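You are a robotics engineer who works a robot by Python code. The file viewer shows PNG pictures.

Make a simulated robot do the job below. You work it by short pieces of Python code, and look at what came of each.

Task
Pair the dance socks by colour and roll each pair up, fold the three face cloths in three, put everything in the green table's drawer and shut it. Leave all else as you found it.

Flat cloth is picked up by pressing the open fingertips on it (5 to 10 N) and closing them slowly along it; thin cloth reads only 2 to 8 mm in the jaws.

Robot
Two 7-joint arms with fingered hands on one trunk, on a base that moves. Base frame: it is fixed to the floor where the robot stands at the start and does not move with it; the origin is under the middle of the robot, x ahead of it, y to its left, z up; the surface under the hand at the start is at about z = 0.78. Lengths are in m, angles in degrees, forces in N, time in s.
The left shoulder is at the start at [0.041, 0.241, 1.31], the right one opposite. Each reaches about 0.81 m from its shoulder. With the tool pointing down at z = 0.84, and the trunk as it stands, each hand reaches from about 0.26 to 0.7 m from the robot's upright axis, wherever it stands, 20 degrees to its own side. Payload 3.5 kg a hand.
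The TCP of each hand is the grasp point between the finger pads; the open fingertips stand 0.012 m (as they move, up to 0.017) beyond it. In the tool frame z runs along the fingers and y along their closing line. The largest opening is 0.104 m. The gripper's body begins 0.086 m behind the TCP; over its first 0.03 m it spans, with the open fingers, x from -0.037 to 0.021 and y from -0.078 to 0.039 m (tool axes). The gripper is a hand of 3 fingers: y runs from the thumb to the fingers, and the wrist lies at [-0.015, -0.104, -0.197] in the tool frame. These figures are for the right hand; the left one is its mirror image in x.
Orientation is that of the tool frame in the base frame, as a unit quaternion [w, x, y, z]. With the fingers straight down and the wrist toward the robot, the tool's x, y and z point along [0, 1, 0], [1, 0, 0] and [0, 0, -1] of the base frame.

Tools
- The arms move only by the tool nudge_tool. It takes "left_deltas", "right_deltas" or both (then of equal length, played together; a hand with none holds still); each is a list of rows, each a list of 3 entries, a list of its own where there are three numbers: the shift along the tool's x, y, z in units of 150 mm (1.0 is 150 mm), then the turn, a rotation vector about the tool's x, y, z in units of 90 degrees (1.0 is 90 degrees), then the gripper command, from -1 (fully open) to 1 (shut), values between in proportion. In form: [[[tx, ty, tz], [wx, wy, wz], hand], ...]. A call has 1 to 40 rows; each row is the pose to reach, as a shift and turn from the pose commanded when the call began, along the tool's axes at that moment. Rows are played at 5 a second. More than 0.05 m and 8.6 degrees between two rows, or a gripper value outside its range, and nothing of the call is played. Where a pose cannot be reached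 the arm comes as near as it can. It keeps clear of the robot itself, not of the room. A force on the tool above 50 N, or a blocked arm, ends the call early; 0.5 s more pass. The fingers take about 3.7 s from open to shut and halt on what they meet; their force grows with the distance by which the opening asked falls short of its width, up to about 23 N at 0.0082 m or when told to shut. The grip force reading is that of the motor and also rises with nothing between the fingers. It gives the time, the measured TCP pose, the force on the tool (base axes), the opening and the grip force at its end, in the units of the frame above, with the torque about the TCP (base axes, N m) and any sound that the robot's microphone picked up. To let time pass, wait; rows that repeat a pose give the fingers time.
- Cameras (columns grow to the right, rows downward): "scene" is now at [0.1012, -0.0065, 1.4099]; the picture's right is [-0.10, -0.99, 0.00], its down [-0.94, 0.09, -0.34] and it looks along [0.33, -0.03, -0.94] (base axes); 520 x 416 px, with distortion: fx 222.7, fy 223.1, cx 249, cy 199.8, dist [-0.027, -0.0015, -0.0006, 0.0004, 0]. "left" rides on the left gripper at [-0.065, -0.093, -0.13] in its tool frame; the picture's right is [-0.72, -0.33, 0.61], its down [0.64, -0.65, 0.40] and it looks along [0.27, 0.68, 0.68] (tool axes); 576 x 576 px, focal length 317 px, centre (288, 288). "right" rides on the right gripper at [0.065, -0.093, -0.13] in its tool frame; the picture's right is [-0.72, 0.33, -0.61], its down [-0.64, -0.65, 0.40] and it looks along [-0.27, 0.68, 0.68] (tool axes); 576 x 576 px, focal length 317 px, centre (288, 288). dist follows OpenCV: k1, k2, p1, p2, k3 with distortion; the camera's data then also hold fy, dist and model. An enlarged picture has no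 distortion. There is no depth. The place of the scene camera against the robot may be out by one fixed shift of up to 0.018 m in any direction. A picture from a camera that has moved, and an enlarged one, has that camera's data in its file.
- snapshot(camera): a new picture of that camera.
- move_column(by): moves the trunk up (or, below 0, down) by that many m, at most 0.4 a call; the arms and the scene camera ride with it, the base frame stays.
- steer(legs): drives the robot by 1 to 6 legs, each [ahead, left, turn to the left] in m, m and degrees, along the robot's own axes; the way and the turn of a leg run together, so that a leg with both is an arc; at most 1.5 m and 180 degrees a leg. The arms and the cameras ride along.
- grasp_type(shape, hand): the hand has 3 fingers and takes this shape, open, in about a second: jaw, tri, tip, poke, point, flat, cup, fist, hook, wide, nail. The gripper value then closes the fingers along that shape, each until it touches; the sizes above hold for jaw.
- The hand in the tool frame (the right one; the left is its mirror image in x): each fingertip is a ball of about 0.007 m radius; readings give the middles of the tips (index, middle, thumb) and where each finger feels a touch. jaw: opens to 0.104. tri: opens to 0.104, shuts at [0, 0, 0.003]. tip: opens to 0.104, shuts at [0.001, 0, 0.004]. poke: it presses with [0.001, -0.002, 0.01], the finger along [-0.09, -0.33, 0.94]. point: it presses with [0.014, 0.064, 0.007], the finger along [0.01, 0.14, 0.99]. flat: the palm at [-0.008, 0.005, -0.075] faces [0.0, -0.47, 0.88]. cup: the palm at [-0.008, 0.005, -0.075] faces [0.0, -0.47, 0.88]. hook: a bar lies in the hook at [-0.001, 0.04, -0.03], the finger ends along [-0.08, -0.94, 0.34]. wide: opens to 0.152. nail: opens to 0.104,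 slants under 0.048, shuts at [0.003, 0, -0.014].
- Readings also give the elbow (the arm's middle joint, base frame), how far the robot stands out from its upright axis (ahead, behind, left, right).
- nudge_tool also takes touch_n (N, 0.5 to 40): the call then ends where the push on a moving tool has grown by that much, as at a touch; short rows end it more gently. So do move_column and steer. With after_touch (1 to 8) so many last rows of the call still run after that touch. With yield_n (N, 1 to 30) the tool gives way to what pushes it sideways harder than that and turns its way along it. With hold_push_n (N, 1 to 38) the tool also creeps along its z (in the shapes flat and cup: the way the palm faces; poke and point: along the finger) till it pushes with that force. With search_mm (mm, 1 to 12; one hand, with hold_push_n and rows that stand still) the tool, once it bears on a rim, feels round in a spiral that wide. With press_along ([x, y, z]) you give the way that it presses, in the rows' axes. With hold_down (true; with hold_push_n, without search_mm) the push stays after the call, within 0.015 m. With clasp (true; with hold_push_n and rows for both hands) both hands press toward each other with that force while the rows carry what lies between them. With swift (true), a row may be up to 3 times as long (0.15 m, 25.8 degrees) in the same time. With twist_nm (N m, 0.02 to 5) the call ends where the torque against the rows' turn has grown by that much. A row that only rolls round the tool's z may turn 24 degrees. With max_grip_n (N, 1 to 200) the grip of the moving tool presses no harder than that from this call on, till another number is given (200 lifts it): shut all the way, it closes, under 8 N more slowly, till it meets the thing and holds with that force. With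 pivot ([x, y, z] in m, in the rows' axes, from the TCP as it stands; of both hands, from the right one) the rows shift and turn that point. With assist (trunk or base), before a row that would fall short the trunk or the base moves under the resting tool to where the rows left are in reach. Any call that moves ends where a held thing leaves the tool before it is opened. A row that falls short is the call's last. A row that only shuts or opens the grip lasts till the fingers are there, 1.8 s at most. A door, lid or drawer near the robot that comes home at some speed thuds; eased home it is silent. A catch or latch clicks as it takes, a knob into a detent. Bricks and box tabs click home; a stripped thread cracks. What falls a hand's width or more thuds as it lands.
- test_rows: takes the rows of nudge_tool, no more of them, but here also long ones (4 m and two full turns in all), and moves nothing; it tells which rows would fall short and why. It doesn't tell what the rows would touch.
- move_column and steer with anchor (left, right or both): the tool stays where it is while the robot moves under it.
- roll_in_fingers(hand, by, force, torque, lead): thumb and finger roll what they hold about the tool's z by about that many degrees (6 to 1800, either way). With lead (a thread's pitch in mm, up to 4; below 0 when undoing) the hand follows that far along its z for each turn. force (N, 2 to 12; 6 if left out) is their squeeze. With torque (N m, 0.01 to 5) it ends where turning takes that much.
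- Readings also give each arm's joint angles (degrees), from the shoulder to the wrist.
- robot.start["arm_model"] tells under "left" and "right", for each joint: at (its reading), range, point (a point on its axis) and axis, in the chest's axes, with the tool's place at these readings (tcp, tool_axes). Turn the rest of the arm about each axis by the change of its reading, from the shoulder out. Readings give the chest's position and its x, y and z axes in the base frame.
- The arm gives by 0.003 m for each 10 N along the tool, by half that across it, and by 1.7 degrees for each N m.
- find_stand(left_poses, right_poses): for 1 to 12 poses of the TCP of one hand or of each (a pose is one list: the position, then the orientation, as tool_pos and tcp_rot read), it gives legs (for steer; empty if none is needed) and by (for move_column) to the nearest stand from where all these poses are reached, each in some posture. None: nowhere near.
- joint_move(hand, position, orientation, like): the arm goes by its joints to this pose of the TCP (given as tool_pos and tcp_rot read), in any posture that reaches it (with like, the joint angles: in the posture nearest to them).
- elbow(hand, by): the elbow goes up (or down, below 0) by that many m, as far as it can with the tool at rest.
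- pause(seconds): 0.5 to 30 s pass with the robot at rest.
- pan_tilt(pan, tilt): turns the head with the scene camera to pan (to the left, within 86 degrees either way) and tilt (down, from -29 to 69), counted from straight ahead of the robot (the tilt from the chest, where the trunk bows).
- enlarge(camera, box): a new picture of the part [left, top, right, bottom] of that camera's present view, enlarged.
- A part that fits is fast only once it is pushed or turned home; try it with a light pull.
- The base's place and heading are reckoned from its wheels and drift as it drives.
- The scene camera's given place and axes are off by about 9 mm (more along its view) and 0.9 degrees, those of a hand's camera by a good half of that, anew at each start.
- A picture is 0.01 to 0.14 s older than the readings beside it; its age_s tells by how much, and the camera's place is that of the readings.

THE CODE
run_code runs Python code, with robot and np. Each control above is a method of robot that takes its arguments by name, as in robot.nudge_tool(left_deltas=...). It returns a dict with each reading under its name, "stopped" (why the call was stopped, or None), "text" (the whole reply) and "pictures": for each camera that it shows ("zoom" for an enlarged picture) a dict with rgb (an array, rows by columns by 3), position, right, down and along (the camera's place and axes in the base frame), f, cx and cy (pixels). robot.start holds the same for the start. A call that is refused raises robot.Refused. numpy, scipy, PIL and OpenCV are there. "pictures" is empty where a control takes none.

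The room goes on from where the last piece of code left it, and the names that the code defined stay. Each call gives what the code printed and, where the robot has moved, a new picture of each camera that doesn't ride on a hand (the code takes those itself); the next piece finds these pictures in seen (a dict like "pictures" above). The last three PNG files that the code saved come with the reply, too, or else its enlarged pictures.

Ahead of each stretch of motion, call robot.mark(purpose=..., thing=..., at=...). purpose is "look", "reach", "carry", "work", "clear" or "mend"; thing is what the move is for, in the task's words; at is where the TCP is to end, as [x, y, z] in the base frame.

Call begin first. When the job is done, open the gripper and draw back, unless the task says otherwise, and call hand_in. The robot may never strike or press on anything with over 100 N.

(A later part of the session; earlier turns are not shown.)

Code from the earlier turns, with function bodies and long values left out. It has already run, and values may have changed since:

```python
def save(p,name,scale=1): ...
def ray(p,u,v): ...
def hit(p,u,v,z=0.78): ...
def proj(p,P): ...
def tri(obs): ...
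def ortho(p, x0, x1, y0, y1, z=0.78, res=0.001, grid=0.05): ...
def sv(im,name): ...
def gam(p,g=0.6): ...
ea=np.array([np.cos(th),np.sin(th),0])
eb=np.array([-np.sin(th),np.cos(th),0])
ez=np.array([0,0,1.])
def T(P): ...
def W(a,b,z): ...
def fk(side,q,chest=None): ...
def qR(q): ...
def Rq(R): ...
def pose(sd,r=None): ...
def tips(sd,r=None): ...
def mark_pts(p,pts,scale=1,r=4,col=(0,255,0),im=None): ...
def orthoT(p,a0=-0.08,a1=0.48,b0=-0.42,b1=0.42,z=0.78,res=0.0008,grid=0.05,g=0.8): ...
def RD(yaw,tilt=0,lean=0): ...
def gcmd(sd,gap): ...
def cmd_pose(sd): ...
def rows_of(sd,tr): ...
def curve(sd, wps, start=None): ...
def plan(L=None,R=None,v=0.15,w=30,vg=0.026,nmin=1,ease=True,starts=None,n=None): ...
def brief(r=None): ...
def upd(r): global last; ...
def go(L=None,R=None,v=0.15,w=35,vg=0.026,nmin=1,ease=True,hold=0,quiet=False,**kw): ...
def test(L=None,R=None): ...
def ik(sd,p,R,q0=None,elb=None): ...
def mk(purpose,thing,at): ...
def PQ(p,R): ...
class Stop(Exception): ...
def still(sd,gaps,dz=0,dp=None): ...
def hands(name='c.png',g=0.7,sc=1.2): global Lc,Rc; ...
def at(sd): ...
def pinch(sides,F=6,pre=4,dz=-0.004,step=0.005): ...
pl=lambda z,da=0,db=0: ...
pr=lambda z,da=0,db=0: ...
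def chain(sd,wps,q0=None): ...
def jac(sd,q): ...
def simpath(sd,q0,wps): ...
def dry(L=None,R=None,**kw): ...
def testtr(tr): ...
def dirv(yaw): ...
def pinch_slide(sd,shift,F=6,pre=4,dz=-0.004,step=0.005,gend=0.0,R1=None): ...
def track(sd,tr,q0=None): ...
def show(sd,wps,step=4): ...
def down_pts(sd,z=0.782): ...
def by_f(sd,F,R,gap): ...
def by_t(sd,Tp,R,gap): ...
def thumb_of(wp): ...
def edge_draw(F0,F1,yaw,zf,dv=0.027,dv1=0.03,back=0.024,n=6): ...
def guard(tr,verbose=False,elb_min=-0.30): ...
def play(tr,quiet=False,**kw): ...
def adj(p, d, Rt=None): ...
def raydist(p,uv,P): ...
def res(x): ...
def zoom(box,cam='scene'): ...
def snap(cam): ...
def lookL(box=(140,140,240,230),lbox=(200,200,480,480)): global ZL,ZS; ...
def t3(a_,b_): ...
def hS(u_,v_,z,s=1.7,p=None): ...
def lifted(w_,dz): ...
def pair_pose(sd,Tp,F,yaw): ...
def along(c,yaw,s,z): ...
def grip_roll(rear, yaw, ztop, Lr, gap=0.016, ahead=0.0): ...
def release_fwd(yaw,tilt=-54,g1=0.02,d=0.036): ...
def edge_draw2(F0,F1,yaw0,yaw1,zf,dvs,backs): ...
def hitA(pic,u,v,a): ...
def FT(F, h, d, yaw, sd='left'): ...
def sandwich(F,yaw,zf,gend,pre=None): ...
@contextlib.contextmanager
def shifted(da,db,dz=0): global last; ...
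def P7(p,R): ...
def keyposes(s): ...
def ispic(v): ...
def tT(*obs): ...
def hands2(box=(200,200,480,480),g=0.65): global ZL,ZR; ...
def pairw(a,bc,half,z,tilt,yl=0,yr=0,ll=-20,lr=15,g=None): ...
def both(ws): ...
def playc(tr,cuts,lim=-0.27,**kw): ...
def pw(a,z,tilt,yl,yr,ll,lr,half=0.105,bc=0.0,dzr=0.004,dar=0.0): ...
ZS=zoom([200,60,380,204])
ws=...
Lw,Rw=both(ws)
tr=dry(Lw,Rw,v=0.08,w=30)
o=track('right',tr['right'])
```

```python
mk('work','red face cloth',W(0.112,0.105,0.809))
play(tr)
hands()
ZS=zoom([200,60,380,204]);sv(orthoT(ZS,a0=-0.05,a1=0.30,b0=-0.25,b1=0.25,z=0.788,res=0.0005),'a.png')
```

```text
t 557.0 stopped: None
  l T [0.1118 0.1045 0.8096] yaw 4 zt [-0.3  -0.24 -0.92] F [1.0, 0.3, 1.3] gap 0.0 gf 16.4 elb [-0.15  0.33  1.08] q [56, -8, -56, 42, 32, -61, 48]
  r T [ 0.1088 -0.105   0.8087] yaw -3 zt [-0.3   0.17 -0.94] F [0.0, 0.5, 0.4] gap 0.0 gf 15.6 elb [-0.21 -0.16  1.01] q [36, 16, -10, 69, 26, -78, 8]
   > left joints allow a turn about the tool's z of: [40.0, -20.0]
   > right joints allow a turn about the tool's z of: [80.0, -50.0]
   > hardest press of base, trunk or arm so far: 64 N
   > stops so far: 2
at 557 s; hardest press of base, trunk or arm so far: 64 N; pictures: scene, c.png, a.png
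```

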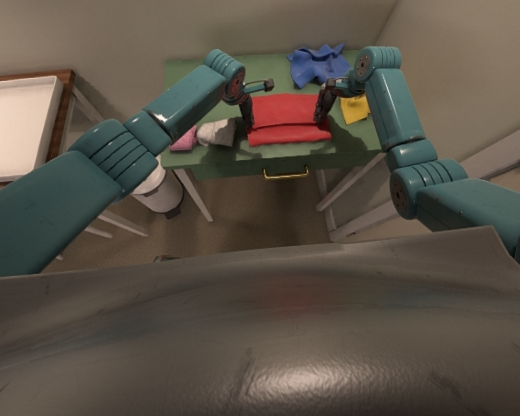

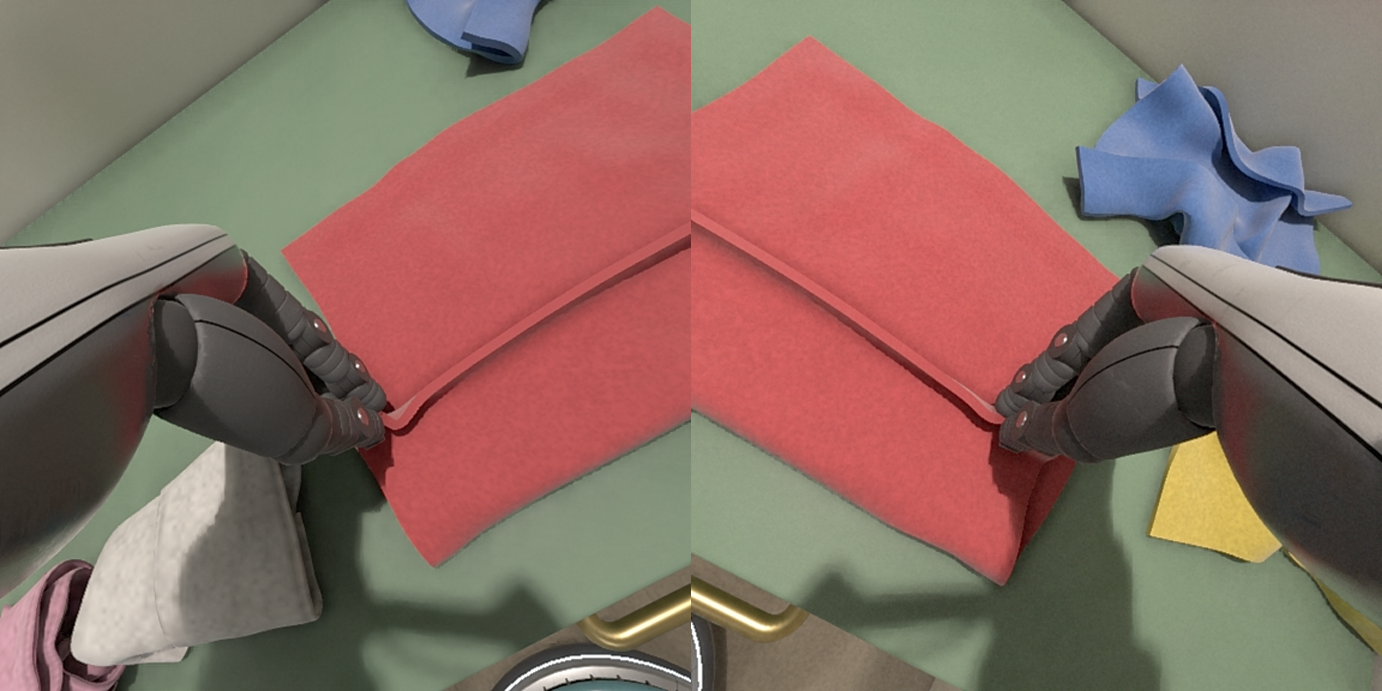

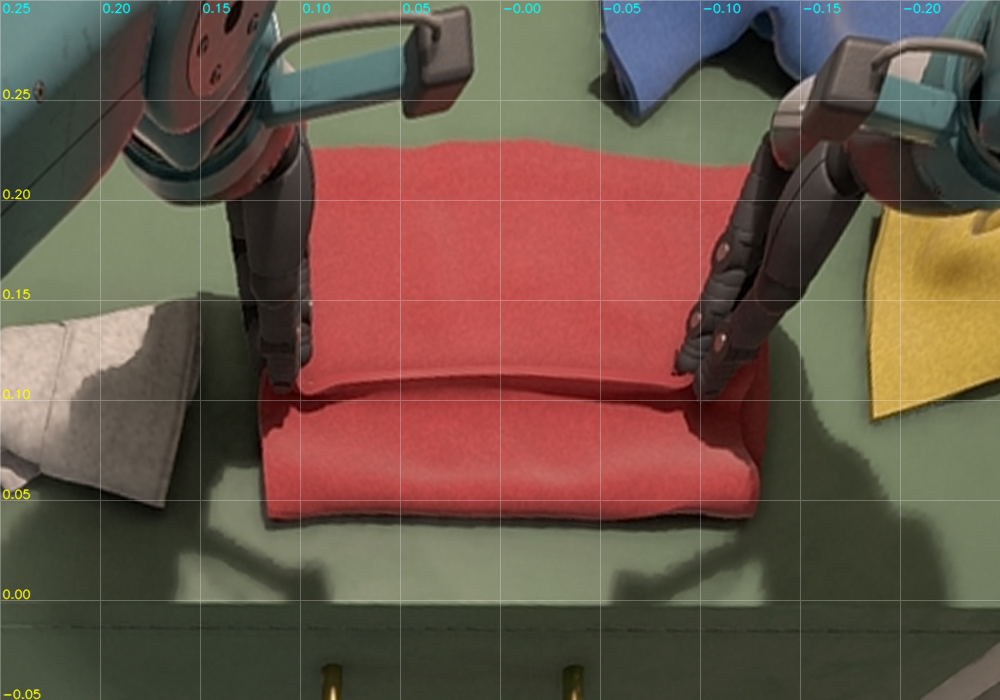

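```python
mk('clear','red face cloth',W(0.125,0.10,0.84))
ww={}
for sd,s in (('left',1),('right',-1)):
    p,R=pose(sd);Tp=tips(sd)[2]
    w1=by_t(sd,Tp+0.002*ea,R,0.014)
    w2=by_t(sd,Tp+0.008*ea+0.008*ez,RD(0,-12,-s*9),0.022)
    w3=(W(0.118,0.092 if s>0 else -0.116,0.836),RD(-s*4,0,0),0.024)
    ww[sd]=[w1,w2,w3]
tr=dry(ww['left'],ww['right'],v=0.05,w=25);testtr(tr)
play(tr,quiet=True)
mk('reach','red face cloth',W(0.203,0.09,0.836))
r=upd(robot.steer(legs=[[0.085,0.0,0]]));brief();print(r['robot x, y, heading'])
hands()
ZS=zoom([200,80,380,224]);sv(orthoT(ZS,a0=-0.05,a1=0.30,b0=-0.25,b1=0.25,z=0.784,res=0.0005),'a.png')
```

```text
left n 9 elbow b 0.32..0.33 zmin 1.07 wrist amax 0.08 bmin 0.11 zmin 1.02 cam zmin 0.966 err 0.000 qmin [ 55 -10 -68  37  11 -66  46] qmax [ 58  -7 -55  57  33 -58  60]
right n 9 elbow b -0.18..-0.16 zmin 0.99 wrist amax 0.08 bmin -0.15 zmin 1.02 cam zmin 0.965 err 0.000 qmin [ 26  16 -12  65  18 -77   7] qmax [ 38  20 -10  88  26 -67   8]
every row is in reach
t 560.6 stopped: None
  l T [0.2014 0.0925 0.8352] yaw -4 zt [ 0. -0. -1.] F [0.2, 0.6, 0.2] gap 0.0235 gf 0.1 elb [-0.04  0.35  1.1 ] q [65, -4, -87, 58, 26, -62, 72]
  r T [ 0.2011 -0.1155  0.8357] yaw 4 zt [-0.  0. -1.] F [0.9, 0.8, 0.5] gap 0.0237 gf 0.2 elb [-0.18 -0.18  0.99] q [26, 20, -12, 88, 19, -68, 8]
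   > hardest press of base, trunk or arm so far: 64 N
   > stops so far: 2
[-0.0443, 0.1561, -9.8]
at 561 s; hardest press of base, trunk or arm so far: 64 N; pictures: scene, c.png, a.png
```

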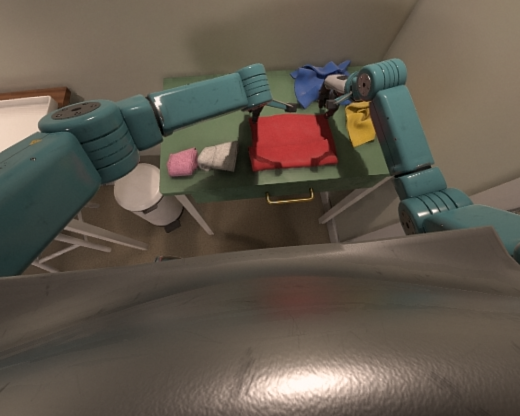

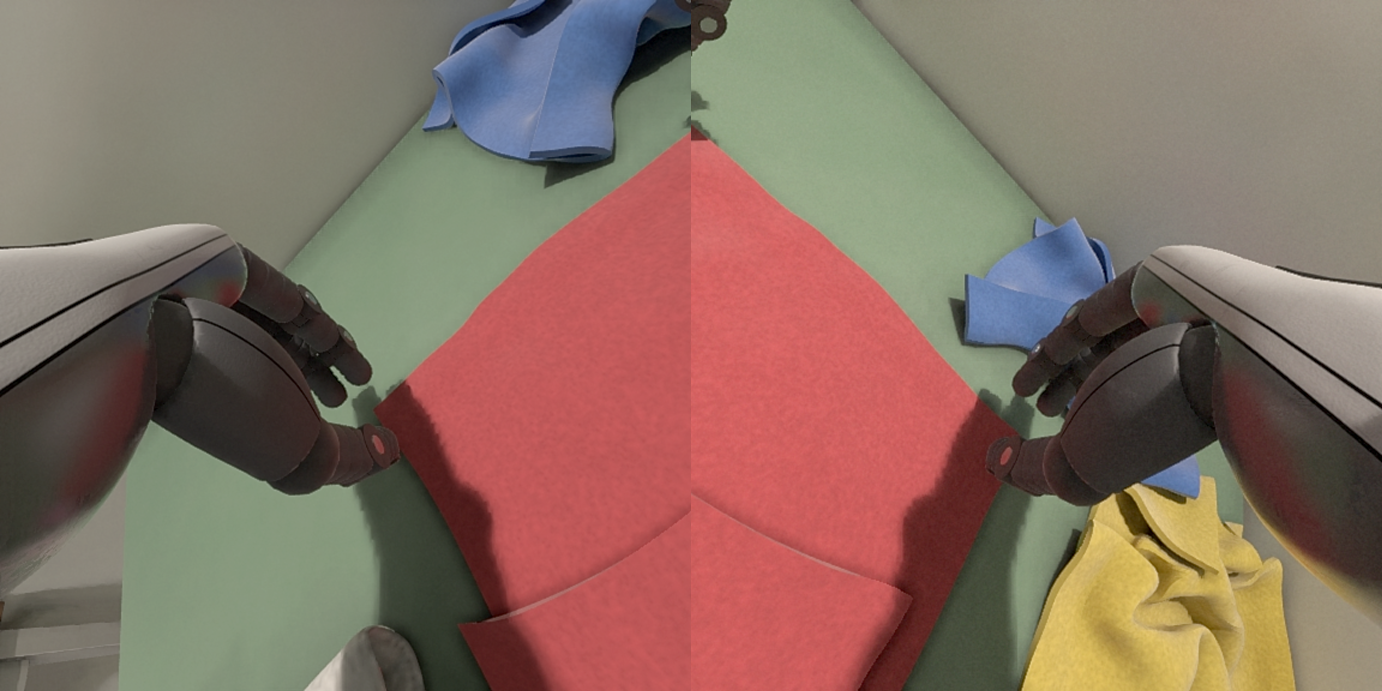

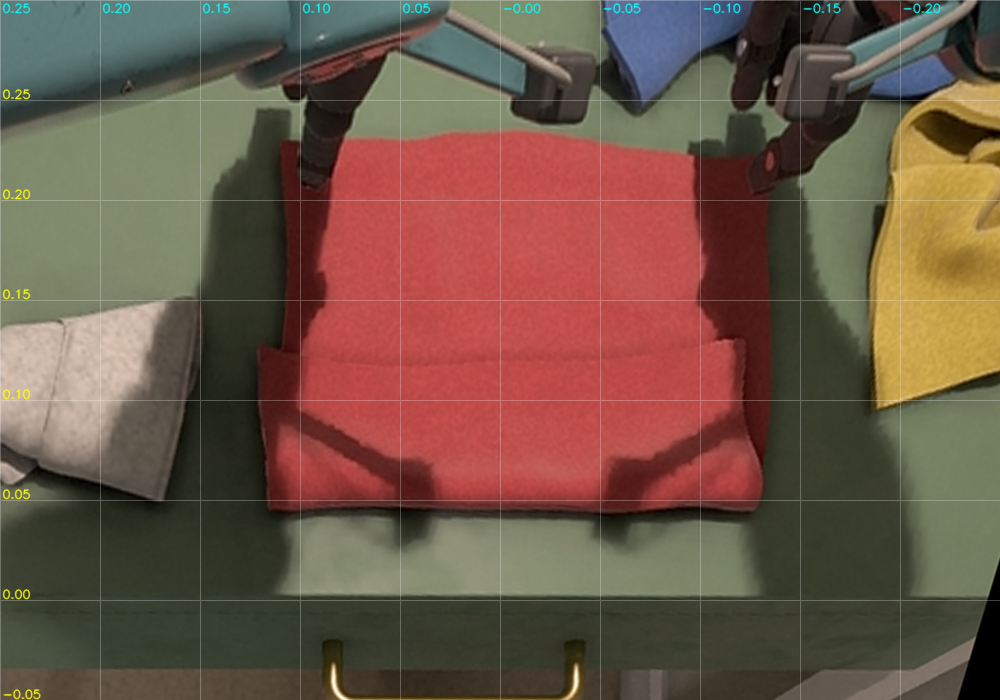

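```python
Lw=[(W(0.201,0.090,0.797),RD(-4,1.5),0.024)];Rw=[(W(0.194,-0.117,0.797),RD(4,1.5),0.024)]
go(Lw,Rw,v=0.06,quiet=True)
mk('work','red face cloth',W(0.201,0.09,0.792))
pinch(('left','right'),F=6,pre=3,step=0.004)
hands2((200,200,480,480))
ZS=zoom([200,80,380,224]);save(gam(ZS,0.7),'a.png',1.7)
```

```text
t 565.3 stopped: None
  l T [0.2008 0.0891 0.7935] yaw -4 zt [ 0.03 -0.01 -1.  ] F [0.5, -1.2, 5.3] gap 0.0073 gf 15.9 elb [-0.06  0.33  1.08] q [61, -8, -89, 48, 21, -55, 74]
  r T [ 0.1946 -0.1163  0.7926] yaw 4 zt [ 0.03  0.   -1.  ] F [-0.2, 2.3, 6.4] gap 0.0061 gf 15.9 elb [-0.19 -0.18  0.98] q [22, 19, -12, 83, 17, -58, 7]
   > left_mean force: [-0.21, 0.06, 6.07]
   > right_mean force: [-0.01, 0.8, 5.77]
   > left joints allow a turn about the tool's z of: [40.0, -20.0]
   > right joints allow a turn about the tool's z of: [110.0, -80.0]
   > hardest press of base, trunk or arm so far: 64 N
   > stops so far: 2
at 565 s; hardest press of base, trunk or arm so far: 64 N; pictures: scene, c.png, a.png
```

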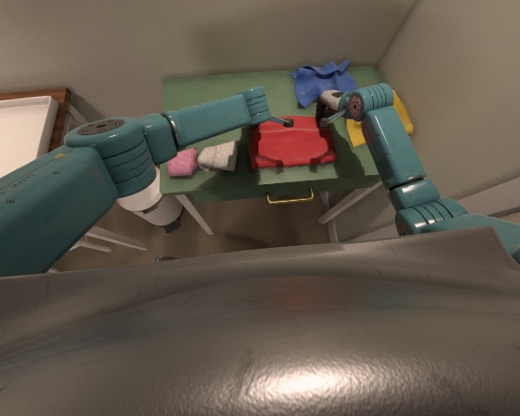

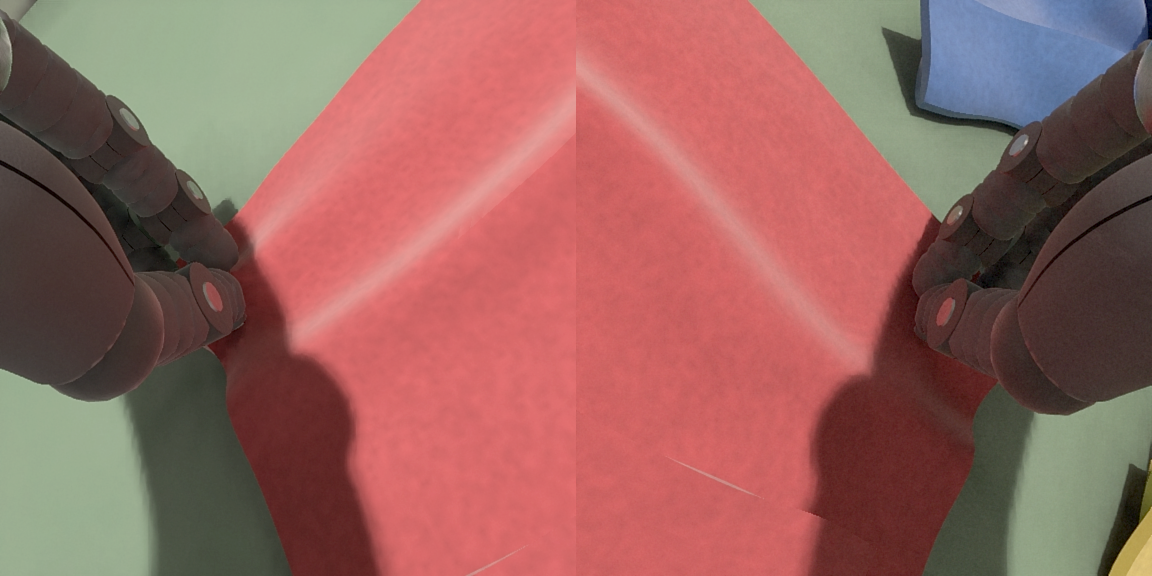

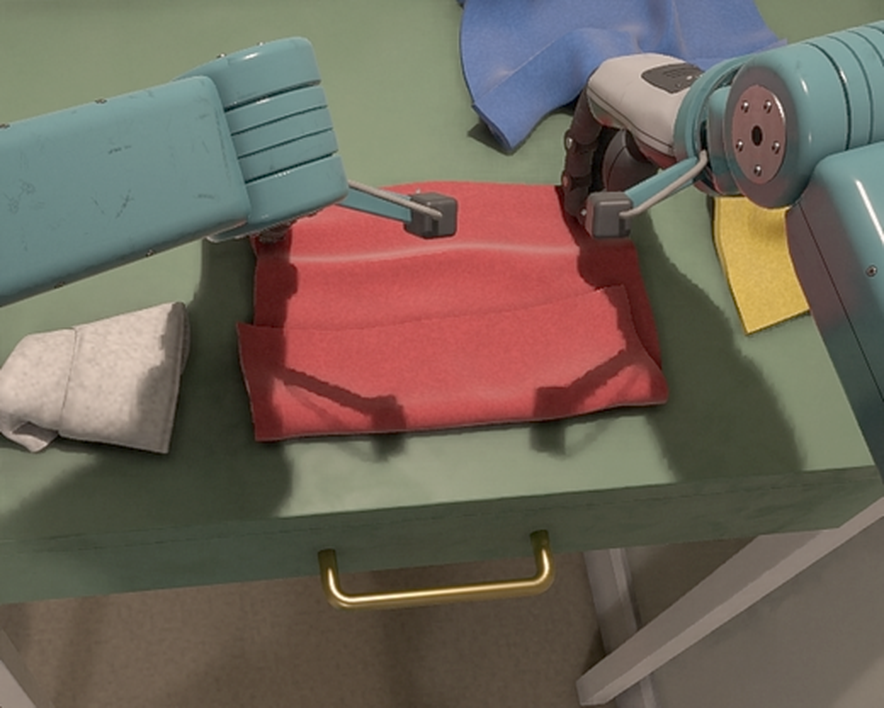

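```python
def pw2(a,z,tilt,yl,yr,ll,lr,bl=0.092,br=-0.116,dar=-0.003,dzr=0.0):
    return (W(a,bl,z),RD(yl,tilt,ll),None),(W(a+dar,br,z+dzr),RD(yr,tilt,lr),None)
ws=[pw2(0.196,0.812,3,-4,4,0,0,0.090,-0.117,-0.006),pw2(0.172,0.843,8,-5,4,0,0,0.091,-0.117,-0.005),pw2(0.13,0.860,15,-6,4,0,0,0.093,-0.117,-0.003)]
Lw,Rw=both(ws)
tr=dry(Lw,Rw,v=0.07,w=30);testtr(tr)
play(tr)
hands2((170,170,530,530))
ZS=zoom([200,80,380,224]);save(gam(ZS,0.7),'a.png',1.7)
```

```text
left n 9 elbow b 0.33..0.40 zmin 1.07 wrist amax 0.09 bmin 0.11 zmin 0.99 cam zmin 0.925 err 0.000 qmin [ 60  -7 -94  50   2 -78  74] qmax [ 62   5 -89  89  21 -56  90]
right n 9 elbow b -0.20..-0.18 zmin 0.97 wrist amax 0.08 bmin -0.14 zmin 0.99 cam zmin 0.924 err 0.000 qmin [  1  19 -12  85  13 -61   7] qmax [ 22  23  -5 114  17 -55  12]
every row is in reach
t 566.4 stopped: stopped in row 4 (right hand): the held thing left the tool; the commanded pose is now the measured one
  l T [0.1894 0.0909 0.8245] yaw -4 zt [ 0.09 -0.   -1.  ] F [-0.2, 0.6, 0.4] gap 0.005 gf 16.1 elb [-0.05  0.36  1.09] q [62, -3, -89, 63, 16, -64, 79]
  r T [ 0.1822 -0.1176  0.824 ] yaw 4 zt [ 0.08  0.01 -1.  ] F [-0.6, 0.8, 0.1] gap 0.0 gf 3.1 elb [-0.21 -0.19  0.98] q [18, 21, -10, 94, 17, -61, 9]
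   > left joints allow a turn about the tool's z of: [50.0, -40.0]
   > right joints allow a turn about the tool's z of: [140.0, -110.0]
   > hardest press of base, trunk or arm so far: 64 N
   > stops so far: 2
   > stopped in row 4 (right hand): the held thing left the tool; the commanded pose is now the measured one
Traceback (most recent call last):
  File "code219", line 6, in <module>
    play(tr)
    ~~~~^^^^
  File "code44", line 7, in play
    raise Stop(r['stopped'])
Stop: stopped in row 4 (right hand): the held thing left the tool; the commanded pose is now the measured one
at 566 s; hardest press of base, trunk or arm so far: 64 N; pictures: scene
```

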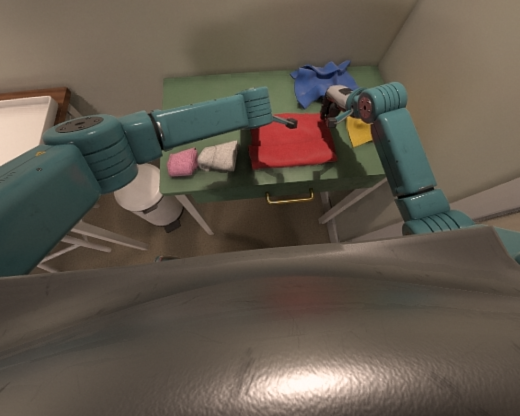

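```python
hands2((170,170,530,530))
ZS=zoom([200,80,380,224]);sv(orthoT(ZS,a0=-0.05,a1=0.30,b0=-0.25,b1=0.25,z=0.784,res=0.0005),'a.png')
PR=snap('right');sv(orthoT(PR,a0=0.08,a1=0.30,b0=-0.2,b1=0.1,z=0.783,res=0.0004),'b.png')
```

```text
at 566 s; hardest press of base, trunk or arm so far: 64 N; pictures: c.png, a.png, b.png
```

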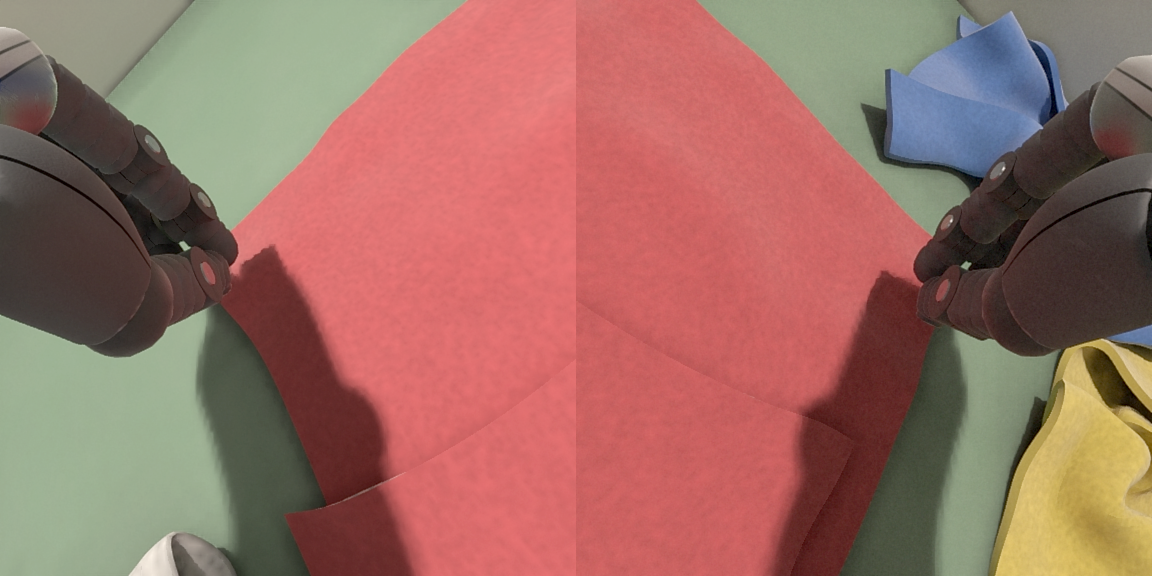

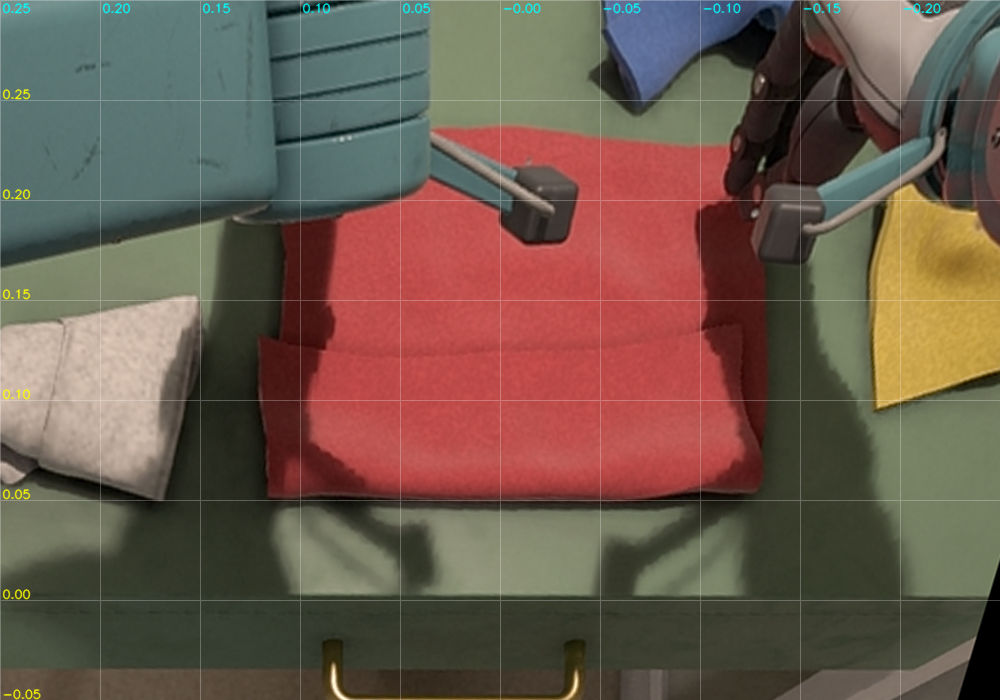

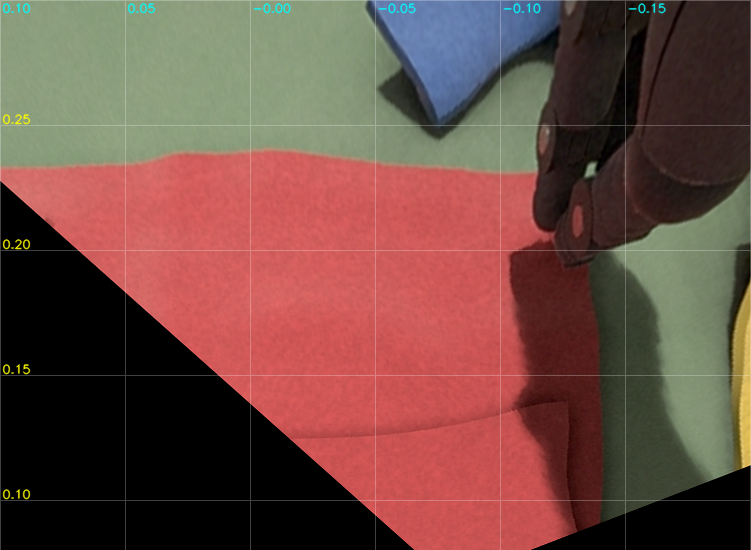

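```python
mk('mend','red face cloth',W(0.18,0.09,0.792))
Lw=[(W(0.195,0.090,0.812),RD(-3,1.5),0.036),(W(0.197,0.090,0.797),RD(-3,1.5),0.040)];Rw=[(W(0.191,-0.115,0.812),RD(3,1.5),0.036),(W(0.194,-0.115,0.797),RD(3,1.5),0.040)]
go(Lw,Rw,v=0.06,quiet=True,max_grip_n=200)
tr={sd:pinch_slide(sd,-0.012*ea,pre=3,step=0.005) for sd in('left','right')}
for sd in tr: tr[sd].append(tr[sd][-1])
play(tr,hold_push_n=6)
hands2((200,200,480,480))
ZS=zoom([200,80,380,224]);save(gam(ZS,0.7),'a.png',1.7)
```

```text
t 571.9 stopped: None
  l T [0.1859 0.0901 0.7935] yaw -3 zt [ 0.03 -0.   -1.  ] F [2.3, 0.9, 7.3] gap 0.0092 gf 23.5 elb [-0.06  0.34  1.08] q [59, -6, -88, 54, 18, -59, 77]
  r T [ 0.1836 -0.1152  0.7944] yaw 3 zt [ 0.04  0.   -1.  ] F [2.0, 0.1, 7.7] gap 0.008 gf 22.9 elb [-0.2  -0.18  0.98] q [20, 19, -12, 87, 16, -58, 8]
   > left_mean force: [2.05, -0.11, 6.71]
   > right_mean force: [2.28, 0.27, 7.91]
   > left joints allow a turn about the tool's z of: [40.0, -30.0]
   > right joints allow a turn about the tool's z of: [120.0, -90.0]
   > hardest press of base, trunk or arm so far: 64 N
   > stops so far: 2
at 572 s; hardest press of base, trunk or arm so far: 64 N; pictures: scene, c.png, a.png
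```

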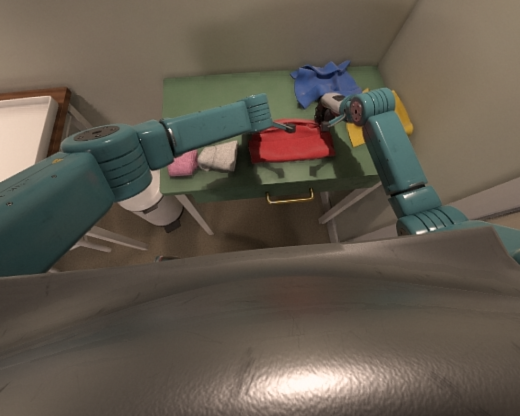

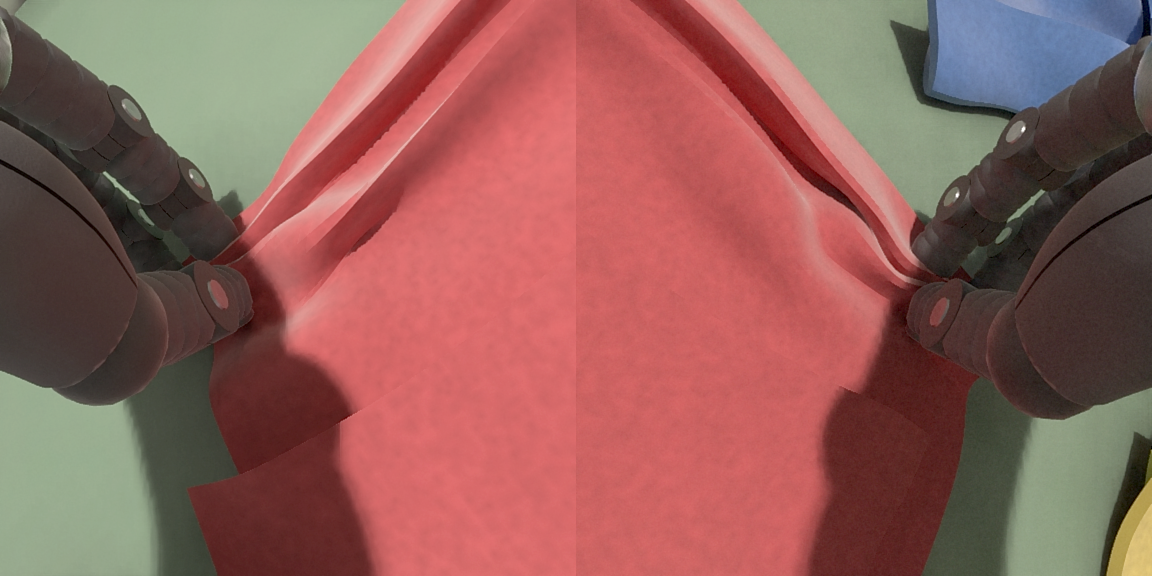

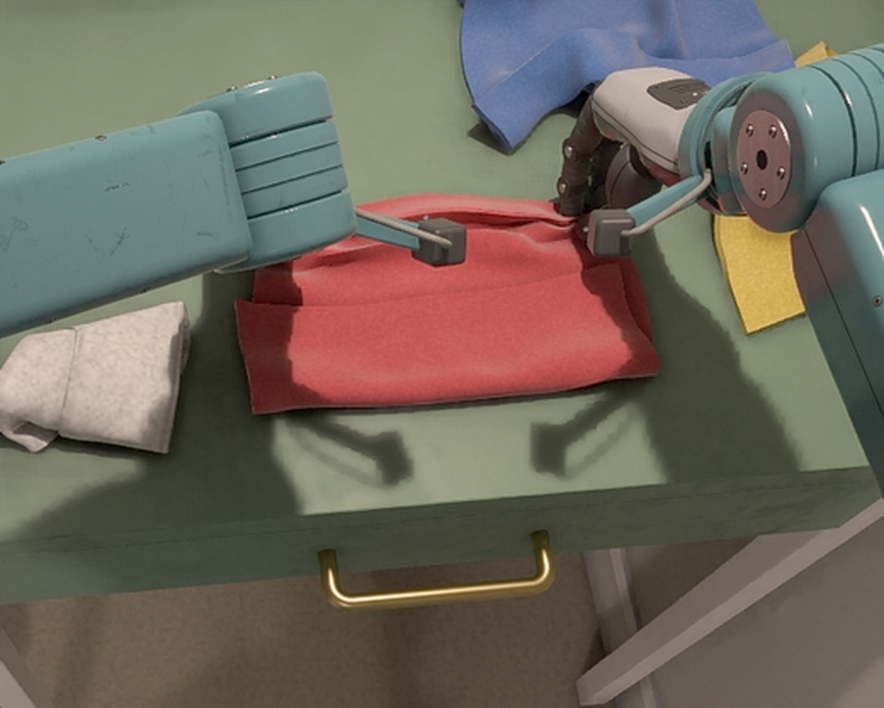

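```python
sv(orthoT(ZS,a0=-0.05,a1=0.30,b0=-0.25,b1=0.25,z=0.784,res=0.0005),'b.png')
mk('work','red face cloth',W(0.15,0.09,0.842))
ws=[pw2(0.185,0.808,2,-3,3,0,0,0.090,-0.115,-0.002),pw2(0.172,0.830,7,-4,3,0,0,0.090,-0.115,-0.002),pw2(0.148,0.843,13,-5,4,0,0,0.091,-0.115,-0.001)]
Lw,Rw=both(ws)
go(Lw,Rw,v=[0.025,0.05,0.06],w=30)
hands2((170,170,530,530))
ZS=zoom([200,80,380,224]);save(gam(ZS,0.7),'a.png',1.7)
```

```text
t 574.3 stopped: None
  l T [0.1471 0.0905 0.8428] yaw -5 zt [ 0.22 -0.02 -0.98] F [0.1, -1.5, 0.3] gap 0.0063 gf 23.0 elb [-0.06  0.38  1.07] q [59, 3, -92, 81, 4, -74, 88]
  r T [ 0.1457 -0.114   0.8413] yaw 4 zt [ 0.22  0.01 -0.98] F [0.7, 2.8, -0.2] gap 0.005 gf 23.2 elb [-0.27 -0.19  0.97] q [6, 22, -8, 108, 13, -56, 12]
   > left joints allow a turn about the tool's z of: [70.0, -50.0]
   > right joints allow a turn about the tool's z of: [40.0, -210.0]
   > hardest press of base, trunk or arm so far: 64 N
   > stops so far: 2
at 574 s; hardest press of base, trunk or arm so far: 64 N; pictures: scene, b.png, c.png, a.png
```

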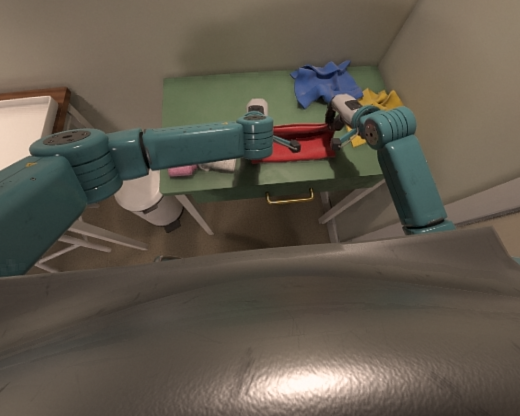

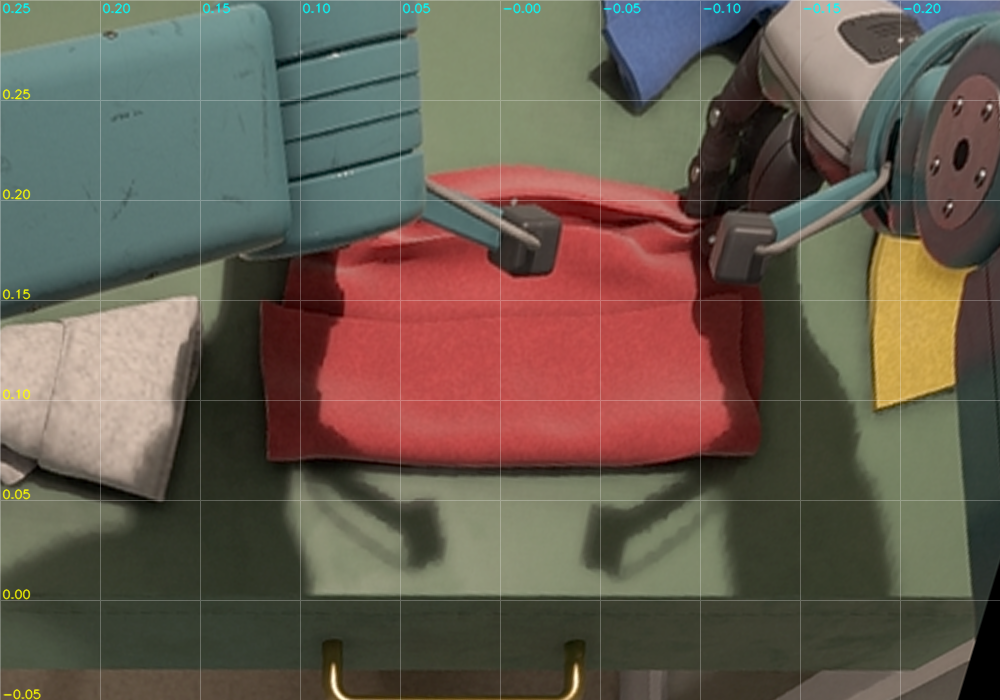

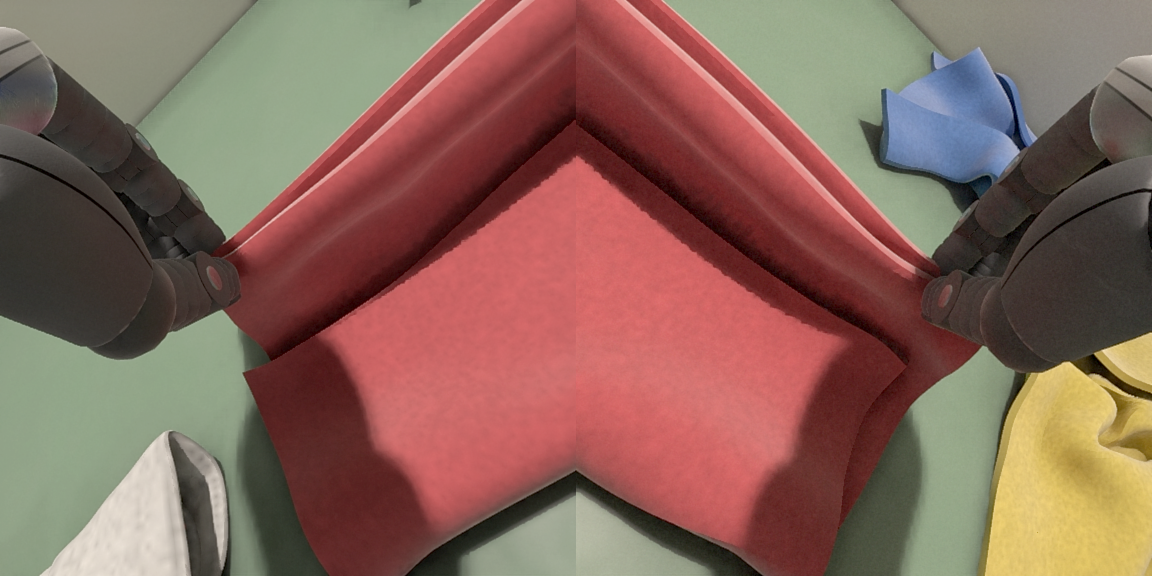

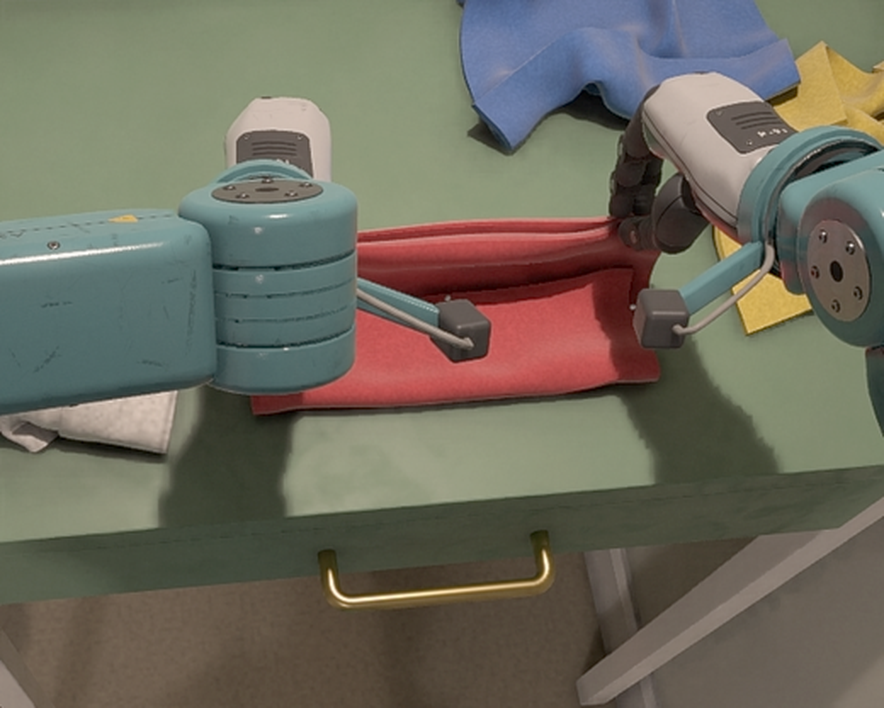

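```python
ww={}
for sd,s,b in (('left',1,0.092),('right',-1,-0.115)):
    y=-s*5
    w1=(W(0.124,b,0.834),RD(y,22),None)
    w2=(W(0.106,b,0.817),RD(y,27),None)
    ww[sd]=[w1,w2]
tr=dry(ww['left'],ww['right'],v=0.06,w=30);testtr(tr)
mk('work','red face cloth',W(0.106,0.092,0.817))
play(tr)
hands2((170,170,530,530))
ZS=zoom([200,80,380,224]);save(gam(ZS,0.7),'a.png',1.7)
```

```text
left n 6 elbow b 0.39..0.39 zmin 1.04 wrist amax -0.01 bmin 0.12 zmin 0.95 cam zmin 0.891 err 0.000 qmin [  51    3 -102   83  -19  -80   90] qmax [ 58   4 -93  85   1 -75 102]
right n 6 elbow b -0.20..-0.19 zmin 0.97 wrist amax -0.01 bmin -0.15 zmin 0.95 cam zmin 0.891 err 0.000 qmin [-10  20  -7 109   8 -53  11] qmax [  4  22  -4 110  13 -27  12]
every row is in reach
t 576.0 stopped: None
  l T [0.106  0.0918 0.8171] yaw -5 zt [ 0.45 -0.04 -0.89] F [-0.1, -2.3, 0.4] gap 0.0061 gf 22.5 elb [-0.09  0.39  1.03] q [51, 4, -101, 84, -20, -80, 101]
  r T [ 0.1061 -0.1143  0.8176] yaw 5 zt [ 0.45  0.04 -0.89] F [1.0, 4.1, -0.7] gap 0.0048 gf 23.0 elb [-0.35 -0.18  0.97] q [-10, 20, -4, 109, 8, -27, 11]
   > left joints allow a turn about the tool's z of: [110.0, -50.0]
   > right joints allow a turn about the tool's z of: [20.0, -40.0]
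   > hardest press of base, trunk or arm so far: 64 N
   > stops so far: 2
at 576 s; hardest press of base, trunk or arm so far: 64 N; pictures: scene, c.png, a.png
```

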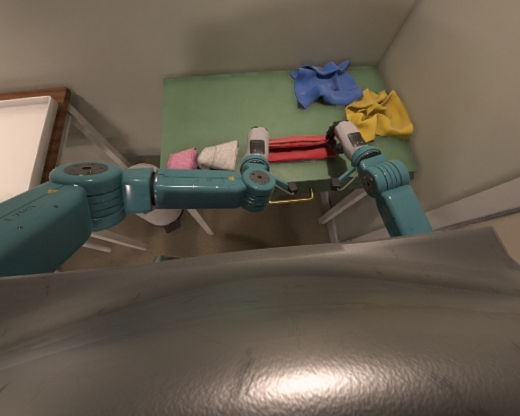

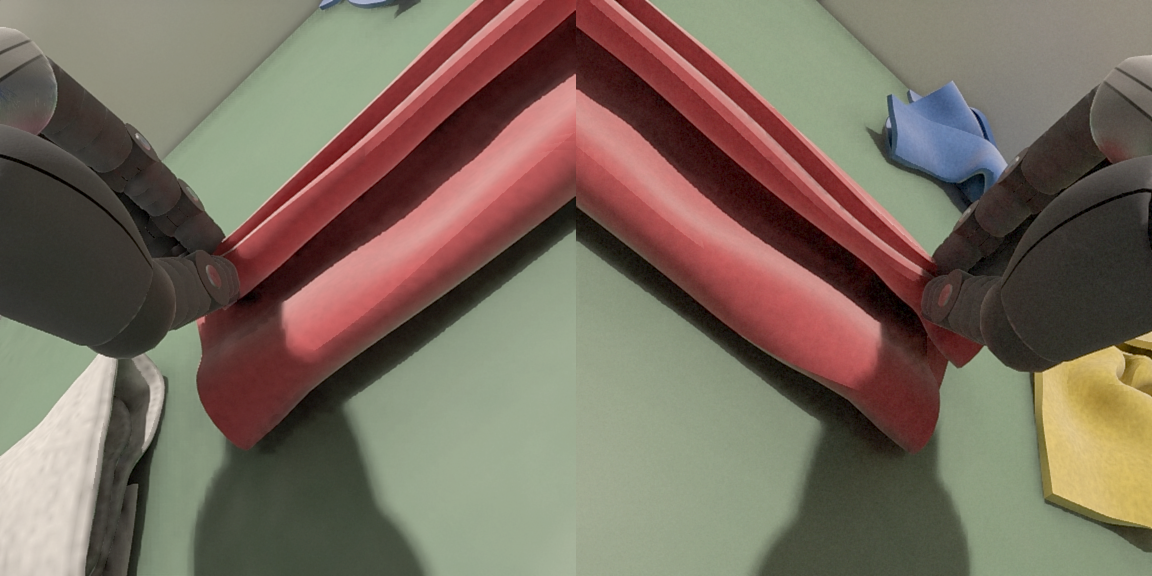

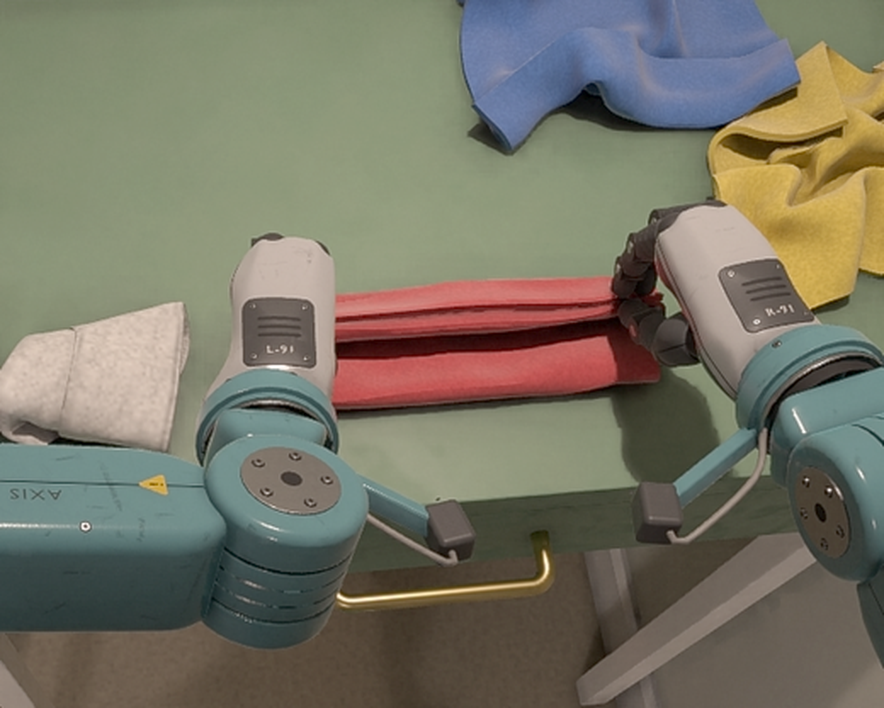

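```python
ww={}
for sd,s in (('left',1),('right',-1)):
    t_=tips(sd);F=(t_[0]+t_[1])/2;y=-s*5
    ww[sd]=[by_f(sd,F-0.003*ea-s*0.002*eb,RD(y,18),0.018),by_f(sd,F-0.008*ea-s*0.002*eb-0.002*ez,RD(y,4),0.046)]
    print(T(F))
mk('clear','red face cloth',W(0.08,0.092,0.817))
go(ww['left'],ww['right'],v=0.06,w=30,hold=1)
hands2((170,170,530,530))
ZS=zoom([200,80,380,224]);save(gam(ZS,0.7),'a.png',1.7)
```

```text
[0.11817032 0.09489302 0.81878045]
[ 0.11643015 -0.11812104  0.81903342]
t 578.6 stopped: None
  l T [0.0802 0.094  0.8176] yaw -5 zt [ 0.08 -0.   -1.  ] F [-0.2, 0.3, 0.8] gap 0.0443 gf 0.1 elb [-0.08  0.39  1.05] q [54, 4, -91, 88, 7, -81, 86]
  r T [ 0.0781 -0.1165  0.8173] yaw 5 zt [ 0.06  0.01 -1.  ] F [-0.4, 0.7, -0.3] gap 0.0435 gf 0.0 elb [-0.31 -0.21  0.97] q [-2, 25, -7, 114, 16, -62, 12]
   > left joints allow a turn about the tool's z of: [70.0, -50.0]
   > right joints allow a turn about the tool's z of: [50.0, -210.0]
   > hardest press of base, trunk or arm so far: 64 N
   > stops so far: 2
at 579 s; hardest press of base, trunk or arm so far: 64 N; pictures: scene, c.png, a.png
```

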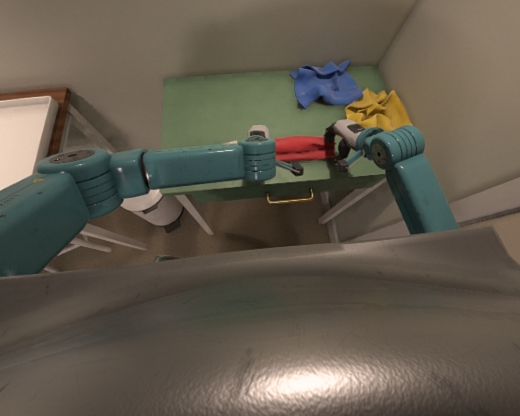

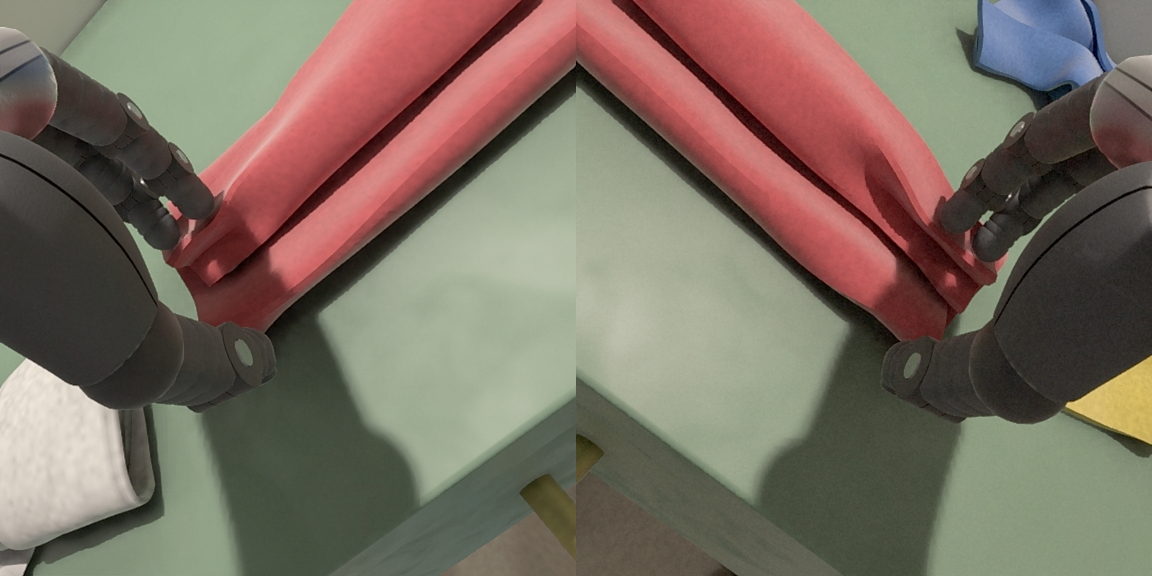

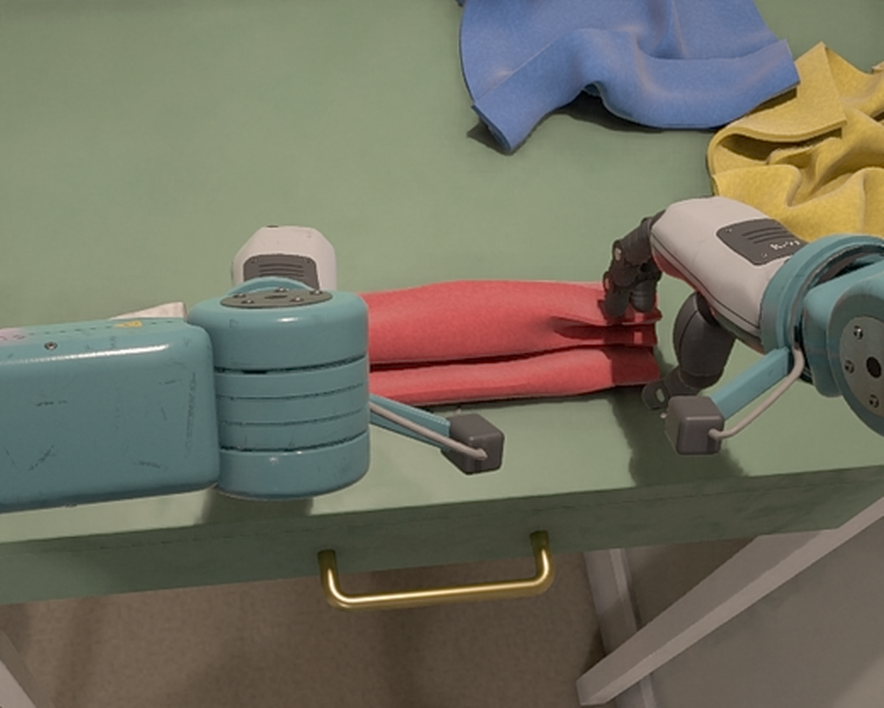

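```python
hands2((230,250,370,390))
ZS=zoom([295,120,355,168]);save(gam(ZS,0.6),'a.png',1.7)
hands_=[snap('left'),snap('right')]
sv(np.hstack([np.asarray(gam(h,0.7)['rgb']) for h in hands_]),'b.png')
```

```text
at 579 s; hardest press of base, trunk or arm so far: 64 N; pictures: c.png, a.png, b.png
```

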